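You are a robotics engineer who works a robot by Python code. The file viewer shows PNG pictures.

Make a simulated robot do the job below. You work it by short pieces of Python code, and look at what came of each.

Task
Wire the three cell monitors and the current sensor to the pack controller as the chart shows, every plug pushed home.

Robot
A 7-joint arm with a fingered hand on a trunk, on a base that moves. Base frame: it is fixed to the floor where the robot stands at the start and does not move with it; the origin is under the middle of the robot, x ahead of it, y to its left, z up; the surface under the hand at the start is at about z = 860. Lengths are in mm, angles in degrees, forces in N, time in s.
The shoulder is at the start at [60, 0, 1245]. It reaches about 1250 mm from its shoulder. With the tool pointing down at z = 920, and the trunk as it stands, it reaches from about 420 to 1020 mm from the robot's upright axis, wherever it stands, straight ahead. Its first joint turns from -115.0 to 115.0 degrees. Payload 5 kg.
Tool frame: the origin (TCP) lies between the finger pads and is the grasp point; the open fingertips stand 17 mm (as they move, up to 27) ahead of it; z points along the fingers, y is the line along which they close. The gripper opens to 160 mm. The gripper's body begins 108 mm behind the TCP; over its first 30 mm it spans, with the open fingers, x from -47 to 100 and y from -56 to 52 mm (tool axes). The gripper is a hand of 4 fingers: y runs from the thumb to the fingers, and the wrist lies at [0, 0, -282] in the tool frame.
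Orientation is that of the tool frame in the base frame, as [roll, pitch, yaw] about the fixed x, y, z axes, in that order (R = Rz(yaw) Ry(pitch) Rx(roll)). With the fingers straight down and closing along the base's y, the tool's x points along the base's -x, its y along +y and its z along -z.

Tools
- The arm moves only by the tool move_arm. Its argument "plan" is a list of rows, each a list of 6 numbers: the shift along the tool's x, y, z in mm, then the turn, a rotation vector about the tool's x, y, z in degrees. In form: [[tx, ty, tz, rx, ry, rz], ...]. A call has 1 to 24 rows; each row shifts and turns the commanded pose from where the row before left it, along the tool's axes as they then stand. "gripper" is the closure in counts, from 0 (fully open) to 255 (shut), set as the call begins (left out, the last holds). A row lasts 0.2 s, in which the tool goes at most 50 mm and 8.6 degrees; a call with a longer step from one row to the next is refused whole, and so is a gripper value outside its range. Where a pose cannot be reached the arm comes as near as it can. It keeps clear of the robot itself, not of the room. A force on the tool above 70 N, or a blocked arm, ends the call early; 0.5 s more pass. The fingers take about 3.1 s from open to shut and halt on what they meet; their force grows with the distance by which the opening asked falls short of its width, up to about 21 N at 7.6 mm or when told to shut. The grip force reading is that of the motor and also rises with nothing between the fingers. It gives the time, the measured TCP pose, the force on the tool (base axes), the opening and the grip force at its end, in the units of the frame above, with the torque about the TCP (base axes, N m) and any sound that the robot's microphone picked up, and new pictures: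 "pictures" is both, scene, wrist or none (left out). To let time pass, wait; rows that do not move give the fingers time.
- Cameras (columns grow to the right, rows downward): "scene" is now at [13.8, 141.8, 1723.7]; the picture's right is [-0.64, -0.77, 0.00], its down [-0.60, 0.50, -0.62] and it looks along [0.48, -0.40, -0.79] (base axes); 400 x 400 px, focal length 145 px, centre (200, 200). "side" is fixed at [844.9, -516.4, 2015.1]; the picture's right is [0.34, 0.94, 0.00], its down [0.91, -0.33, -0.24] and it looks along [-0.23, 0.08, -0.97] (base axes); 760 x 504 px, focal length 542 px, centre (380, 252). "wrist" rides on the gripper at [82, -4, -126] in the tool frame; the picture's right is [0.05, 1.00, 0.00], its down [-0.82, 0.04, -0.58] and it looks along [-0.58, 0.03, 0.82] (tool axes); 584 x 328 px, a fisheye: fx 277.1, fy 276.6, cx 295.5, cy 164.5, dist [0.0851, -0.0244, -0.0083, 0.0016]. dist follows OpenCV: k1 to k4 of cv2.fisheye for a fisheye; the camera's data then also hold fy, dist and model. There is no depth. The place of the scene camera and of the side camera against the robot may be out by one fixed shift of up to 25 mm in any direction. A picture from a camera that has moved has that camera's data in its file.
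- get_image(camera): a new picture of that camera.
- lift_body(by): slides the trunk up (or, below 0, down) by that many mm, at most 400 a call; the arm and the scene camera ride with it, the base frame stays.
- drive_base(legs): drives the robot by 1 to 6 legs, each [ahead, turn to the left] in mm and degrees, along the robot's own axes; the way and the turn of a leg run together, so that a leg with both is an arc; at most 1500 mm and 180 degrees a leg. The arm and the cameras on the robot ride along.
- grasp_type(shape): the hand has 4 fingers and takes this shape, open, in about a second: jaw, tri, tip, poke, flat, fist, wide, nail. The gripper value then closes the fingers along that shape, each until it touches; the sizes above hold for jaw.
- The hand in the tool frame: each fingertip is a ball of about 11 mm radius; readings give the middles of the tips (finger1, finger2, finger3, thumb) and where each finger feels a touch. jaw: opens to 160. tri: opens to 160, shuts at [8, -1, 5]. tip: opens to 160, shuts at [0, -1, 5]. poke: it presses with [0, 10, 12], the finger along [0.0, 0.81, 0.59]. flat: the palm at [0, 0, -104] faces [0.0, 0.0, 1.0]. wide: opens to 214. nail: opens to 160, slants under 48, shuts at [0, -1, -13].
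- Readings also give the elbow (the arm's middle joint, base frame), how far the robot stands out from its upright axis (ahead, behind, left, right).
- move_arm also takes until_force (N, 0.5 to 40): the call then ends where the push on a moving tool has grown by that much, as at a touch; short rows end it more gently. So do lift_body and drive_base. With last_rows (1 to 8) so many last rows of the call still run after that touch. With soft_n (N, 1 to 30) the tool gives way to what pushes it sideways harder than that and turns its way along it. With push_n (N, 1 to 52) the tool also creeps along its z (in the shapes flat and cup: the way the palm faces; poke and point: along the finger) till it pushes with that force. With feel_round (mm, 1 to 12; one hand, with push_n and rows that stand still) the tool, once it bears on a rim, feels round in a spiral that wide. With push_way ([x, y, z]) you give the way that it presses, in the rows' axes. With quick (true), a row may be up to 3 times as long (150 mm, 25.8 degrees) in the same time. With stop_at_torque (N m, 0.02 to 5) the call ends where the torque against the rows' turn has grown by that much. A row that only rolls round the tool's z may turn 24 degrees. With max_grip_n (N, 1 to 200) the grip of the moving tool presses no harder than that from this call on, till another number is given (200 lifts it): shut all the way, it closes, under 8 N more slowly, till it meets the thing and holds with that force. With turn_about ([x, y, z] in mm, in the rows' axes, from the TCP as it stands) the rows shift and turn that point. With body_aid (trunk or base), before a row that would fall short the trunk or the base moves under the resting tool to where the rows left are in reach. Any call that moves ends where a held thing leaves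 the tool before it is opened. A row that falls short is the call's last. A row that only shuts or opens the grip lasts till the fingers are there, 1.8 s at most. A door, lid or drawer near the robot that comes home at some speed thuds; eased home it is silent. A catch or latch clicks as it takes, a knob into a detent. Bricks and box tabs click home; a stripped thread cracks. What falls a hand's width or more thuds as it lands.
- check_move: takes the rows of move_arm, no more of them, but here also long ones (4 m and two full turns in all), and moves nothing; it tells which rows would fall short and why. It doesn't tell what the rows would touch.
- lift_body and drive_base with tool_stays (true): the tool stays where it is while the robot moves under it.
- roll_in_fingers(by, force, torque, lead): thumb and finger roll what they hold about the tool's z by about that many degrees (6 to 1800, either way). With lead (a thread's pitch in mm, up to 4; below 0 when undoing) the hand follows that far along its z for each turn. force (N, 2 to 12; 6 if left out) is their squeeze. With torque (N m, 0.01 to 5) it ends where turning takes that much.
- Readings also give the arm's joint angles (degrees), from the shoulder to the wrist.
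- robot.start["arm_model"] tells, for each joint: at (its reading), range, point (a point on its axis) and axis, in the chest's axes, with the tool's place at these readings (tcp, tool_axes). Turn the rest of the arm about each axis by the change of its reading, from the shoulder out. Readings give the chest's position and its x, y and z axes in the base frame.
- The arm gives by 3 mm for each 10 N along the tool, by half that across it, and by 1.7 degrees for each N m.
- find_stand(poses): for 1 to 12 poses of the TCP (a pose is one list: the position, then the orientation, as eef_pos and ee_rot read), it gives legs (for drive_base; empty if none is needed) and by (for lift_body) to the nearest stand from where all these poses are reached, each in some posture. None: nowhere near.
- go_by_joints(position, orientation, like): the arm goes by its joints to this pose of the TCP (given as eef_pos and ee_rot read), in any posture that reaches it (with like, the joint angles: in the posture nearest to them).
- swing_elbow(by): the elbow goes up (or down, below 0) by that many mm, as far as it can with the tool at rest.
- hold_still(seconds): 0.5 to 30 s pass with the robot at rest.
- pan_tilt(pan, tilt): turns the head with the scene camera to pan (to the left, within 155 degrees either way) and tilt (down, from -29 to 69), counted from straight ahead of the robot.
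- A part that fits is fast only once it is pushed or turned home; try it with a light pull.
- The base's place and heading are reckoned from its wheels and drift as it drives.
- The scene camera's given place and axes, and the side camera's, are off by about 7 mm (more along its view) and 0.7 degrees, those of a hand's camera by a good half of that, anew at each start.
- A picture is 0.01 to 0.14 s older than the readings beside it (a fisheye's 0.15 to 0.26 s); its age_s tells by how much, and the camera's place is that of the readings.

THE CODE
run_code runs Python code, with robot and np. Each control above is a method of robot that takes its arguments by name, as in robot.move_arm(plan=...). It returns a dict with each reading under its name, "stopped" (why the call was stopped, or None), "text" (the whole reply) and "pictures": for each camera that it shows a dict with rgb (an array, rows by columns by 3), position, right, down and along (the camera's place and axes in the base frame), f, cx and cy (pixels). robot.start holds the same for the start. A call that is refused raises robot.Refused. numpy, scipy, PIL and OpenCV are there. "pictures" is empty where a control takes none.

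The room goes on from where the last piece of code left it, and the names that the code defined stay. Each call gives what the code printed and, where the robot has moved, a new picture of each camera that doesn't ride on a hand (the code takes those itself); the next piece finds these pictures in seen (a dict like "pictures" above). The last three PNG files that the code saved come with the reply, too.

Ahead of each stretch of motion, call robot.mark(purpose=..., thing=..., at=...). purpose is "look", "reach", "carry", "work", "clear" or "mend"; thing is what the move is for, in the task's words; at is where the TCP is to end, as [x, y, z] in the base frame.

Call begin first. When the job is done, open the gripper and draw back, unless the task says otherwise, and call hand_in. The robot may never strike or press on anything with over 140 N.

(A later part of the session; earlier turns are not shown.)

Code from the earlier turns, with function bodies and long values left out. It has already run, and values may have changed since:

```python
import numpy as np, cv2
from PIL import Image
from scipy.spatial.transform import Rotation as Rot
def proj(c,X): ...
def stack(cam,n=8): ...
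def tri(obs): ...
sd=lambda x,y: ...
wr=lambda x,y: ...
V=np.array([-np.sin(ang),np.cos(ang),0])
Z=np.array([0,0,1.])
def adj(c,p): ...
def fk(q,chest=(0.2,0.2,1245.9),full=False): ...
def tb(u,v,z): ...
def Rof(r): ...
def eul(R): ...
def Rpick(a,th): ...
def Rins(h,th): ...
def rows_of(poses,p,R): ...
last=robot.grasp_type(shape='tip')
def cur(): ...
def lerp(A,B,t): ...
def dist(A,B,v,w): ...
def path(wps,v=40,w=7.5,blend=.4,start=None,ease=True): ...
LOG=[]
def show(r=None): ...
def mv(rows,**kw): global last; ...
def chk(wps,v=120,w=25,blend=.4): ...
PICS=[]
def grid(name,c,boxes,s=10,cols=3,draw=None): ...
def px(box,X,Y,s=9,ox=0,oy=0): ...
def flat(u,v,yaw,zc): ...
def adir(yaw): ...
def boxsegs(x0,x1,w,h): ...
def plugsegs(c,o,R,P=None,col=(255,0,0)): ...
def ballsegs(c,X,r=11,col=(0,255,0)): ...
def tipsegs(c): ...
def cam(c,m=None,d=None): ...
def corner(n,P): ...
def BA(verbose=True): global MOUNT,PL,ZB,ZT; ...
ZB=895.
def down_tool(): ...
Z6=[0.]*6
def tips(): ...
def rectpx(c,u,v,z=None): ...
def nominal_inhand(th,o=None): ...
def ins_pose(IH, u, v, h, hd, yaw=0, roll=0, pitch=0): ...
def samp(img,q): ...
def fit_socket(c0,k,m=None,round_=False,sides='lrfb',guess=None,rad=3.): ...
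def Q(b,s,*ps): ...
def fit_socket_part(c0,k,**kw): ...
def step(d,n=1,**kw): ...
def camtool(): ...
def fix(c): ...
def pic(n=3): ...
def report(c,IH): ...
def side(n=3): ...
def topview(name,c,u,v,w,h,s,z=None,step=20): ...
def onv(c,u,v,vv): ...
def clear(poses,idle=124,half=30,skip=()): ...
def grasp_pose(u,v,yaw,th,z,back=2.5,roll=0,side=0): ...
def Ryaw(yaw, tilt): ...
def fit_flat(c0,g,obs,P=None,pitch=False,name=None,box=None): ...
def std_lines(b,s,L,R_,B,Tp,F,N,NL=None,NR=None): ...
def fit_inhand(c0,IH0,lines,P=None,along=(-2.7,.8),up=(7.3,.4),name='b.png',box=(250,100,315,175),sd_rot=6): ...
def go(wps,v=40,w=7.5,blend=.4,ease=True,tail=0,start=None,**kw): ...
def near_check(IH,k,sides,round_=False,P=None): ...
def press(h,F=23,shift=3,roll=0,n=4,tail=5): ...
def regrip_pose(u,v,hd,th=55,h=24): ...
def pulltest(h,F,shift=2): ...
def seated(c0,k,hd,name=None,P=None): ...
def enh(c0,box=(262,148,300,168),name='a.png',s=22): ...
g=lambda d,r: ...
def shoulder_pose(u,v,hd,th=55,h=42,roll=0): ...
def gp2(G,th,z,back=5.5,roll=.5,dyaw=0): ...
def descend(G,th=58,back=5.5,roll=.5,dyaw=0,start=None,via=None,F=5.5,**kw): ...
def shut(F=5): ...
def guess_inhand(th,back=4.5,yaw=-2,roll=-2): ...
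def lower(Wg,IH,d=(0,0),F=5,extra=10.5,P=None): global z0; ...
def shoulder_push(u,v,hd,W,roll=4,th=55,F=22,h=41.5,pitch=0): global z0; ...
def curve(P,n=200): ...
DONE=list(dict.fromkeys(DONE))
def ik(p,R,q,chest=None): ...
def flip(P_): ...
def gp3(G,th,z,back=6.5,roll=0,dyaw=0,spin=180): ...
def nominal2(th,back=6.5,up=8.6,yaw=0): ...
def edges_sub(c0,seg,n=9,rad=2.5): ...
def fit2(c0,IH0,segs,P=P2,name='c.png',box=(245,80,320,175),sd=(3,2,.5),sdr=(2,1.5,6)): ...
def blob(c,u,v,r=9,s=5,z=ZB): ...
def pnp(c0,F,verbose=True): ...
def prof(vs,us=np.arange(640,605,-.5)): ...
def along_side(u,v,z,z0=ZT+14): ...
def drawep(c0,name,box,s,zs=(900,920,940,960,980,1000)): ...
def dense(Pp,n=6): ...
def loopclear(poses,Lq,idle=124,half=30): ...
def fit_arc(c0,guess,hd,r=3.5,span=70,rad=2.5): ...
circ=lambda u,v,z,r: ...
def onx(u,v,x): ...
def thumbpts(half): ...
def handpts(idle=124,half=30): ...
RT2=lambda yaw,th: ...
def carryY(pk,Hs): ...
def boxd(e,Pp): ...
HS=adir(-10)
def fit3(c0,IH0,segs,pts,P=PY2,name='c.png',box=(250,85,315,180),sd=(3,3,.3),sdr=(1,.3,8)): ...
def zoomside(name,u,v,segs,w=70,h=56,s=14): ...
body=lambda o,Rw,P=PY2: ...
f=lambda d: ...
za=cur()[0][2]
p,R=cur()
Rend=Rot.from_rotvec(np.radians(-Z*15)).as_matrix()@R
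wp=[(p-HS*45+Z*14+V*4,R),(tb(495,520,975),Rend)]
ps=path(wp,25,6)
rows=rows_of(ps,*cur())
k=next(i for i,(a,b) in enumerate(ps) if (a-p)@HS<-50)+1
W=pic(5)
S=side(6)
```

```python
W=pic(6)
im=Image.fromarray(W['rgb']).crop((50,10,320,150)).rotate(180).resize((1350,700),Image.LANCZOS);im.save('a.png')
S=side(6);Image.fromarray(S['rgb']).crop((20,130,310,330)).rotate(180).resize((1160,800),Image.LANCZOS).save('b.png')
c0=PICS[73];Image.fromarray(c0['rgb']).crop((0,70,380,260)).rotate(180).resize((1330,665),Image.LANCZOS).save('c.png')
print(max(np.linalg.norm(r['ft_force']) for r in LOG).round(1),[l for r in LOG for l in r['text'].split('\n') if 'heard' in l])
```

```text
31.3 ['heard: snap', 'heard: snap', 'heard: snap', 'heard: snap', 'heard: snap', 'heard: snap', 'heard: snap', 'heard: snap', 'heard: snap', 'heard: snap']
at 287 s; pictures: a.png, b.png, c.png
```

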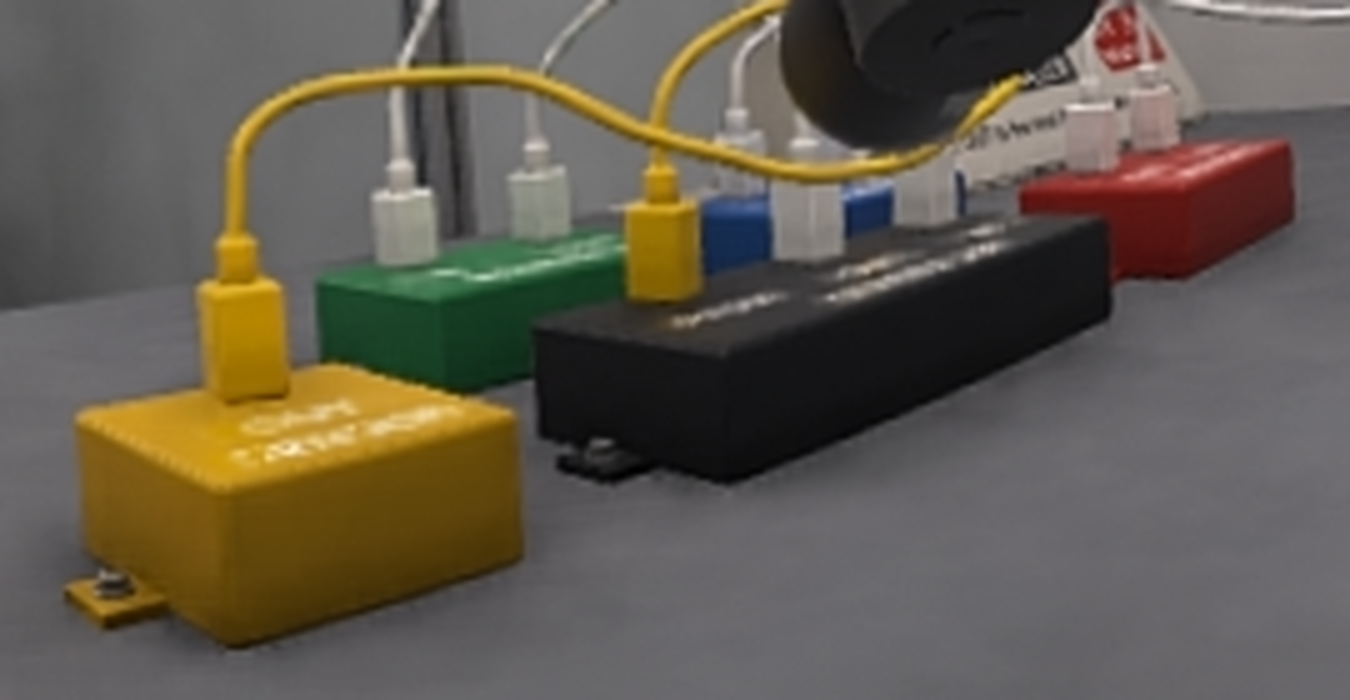

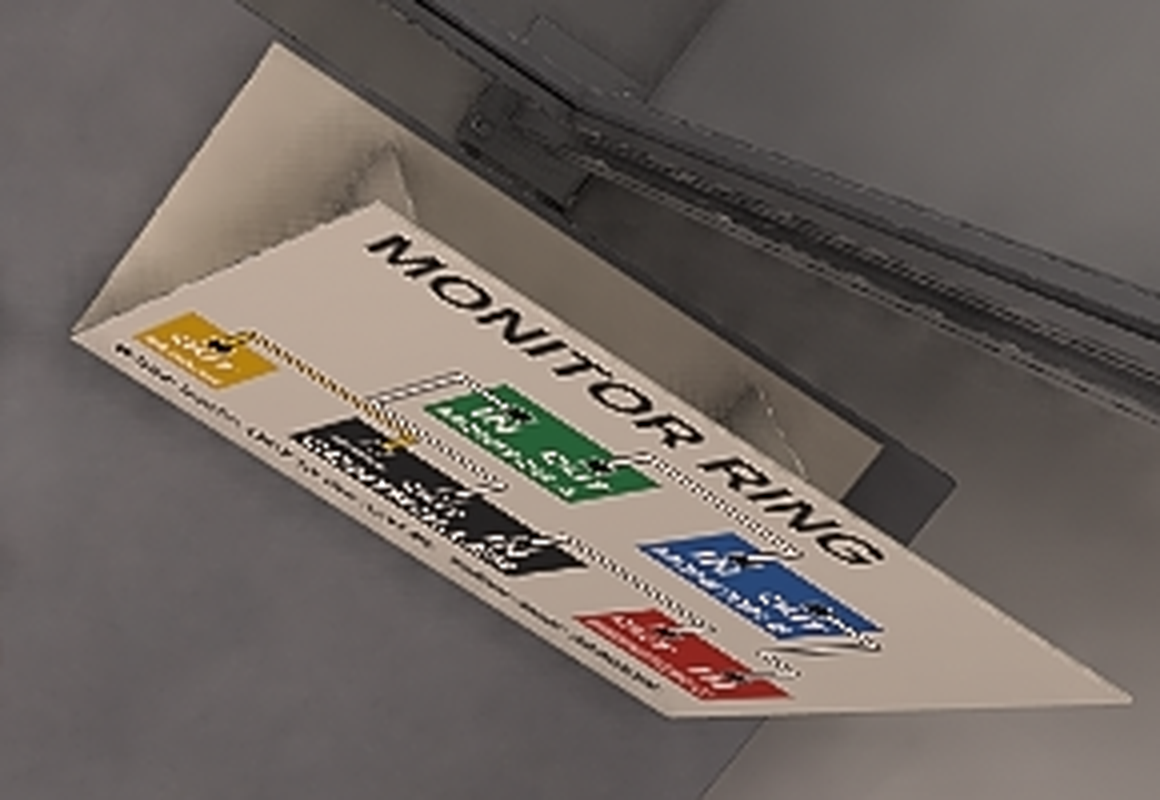

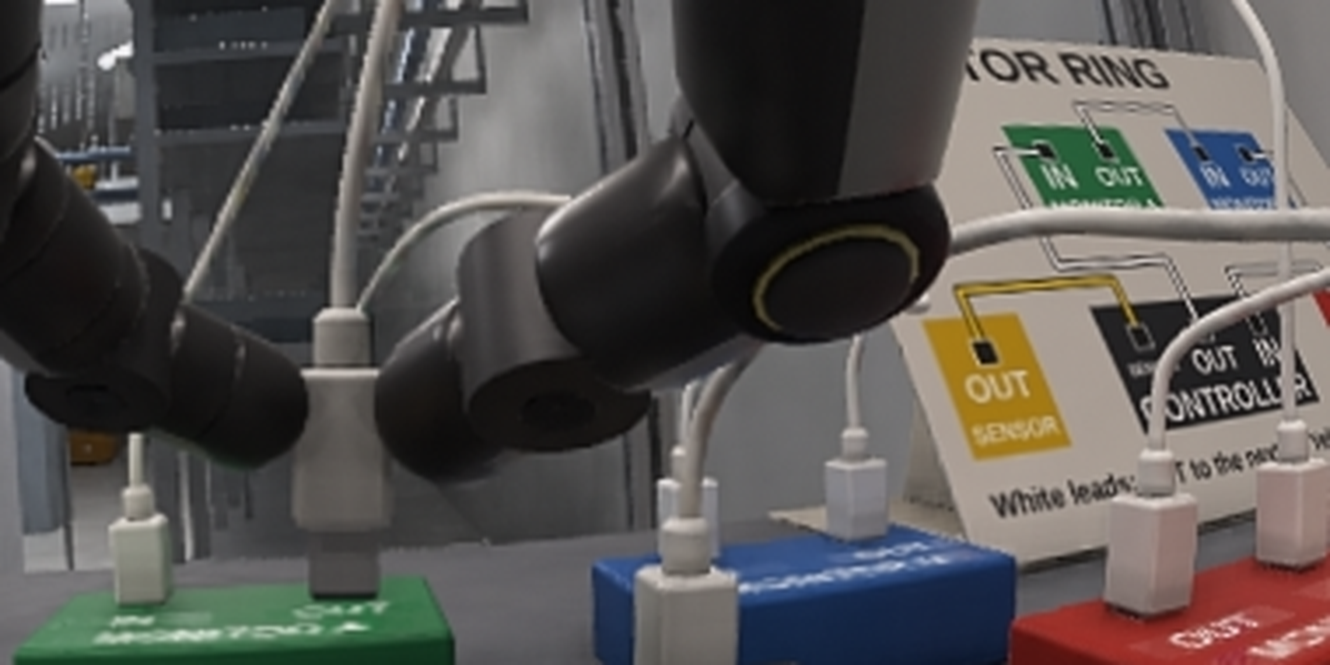

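Request:
hand_in()

```text
Handed in.
```

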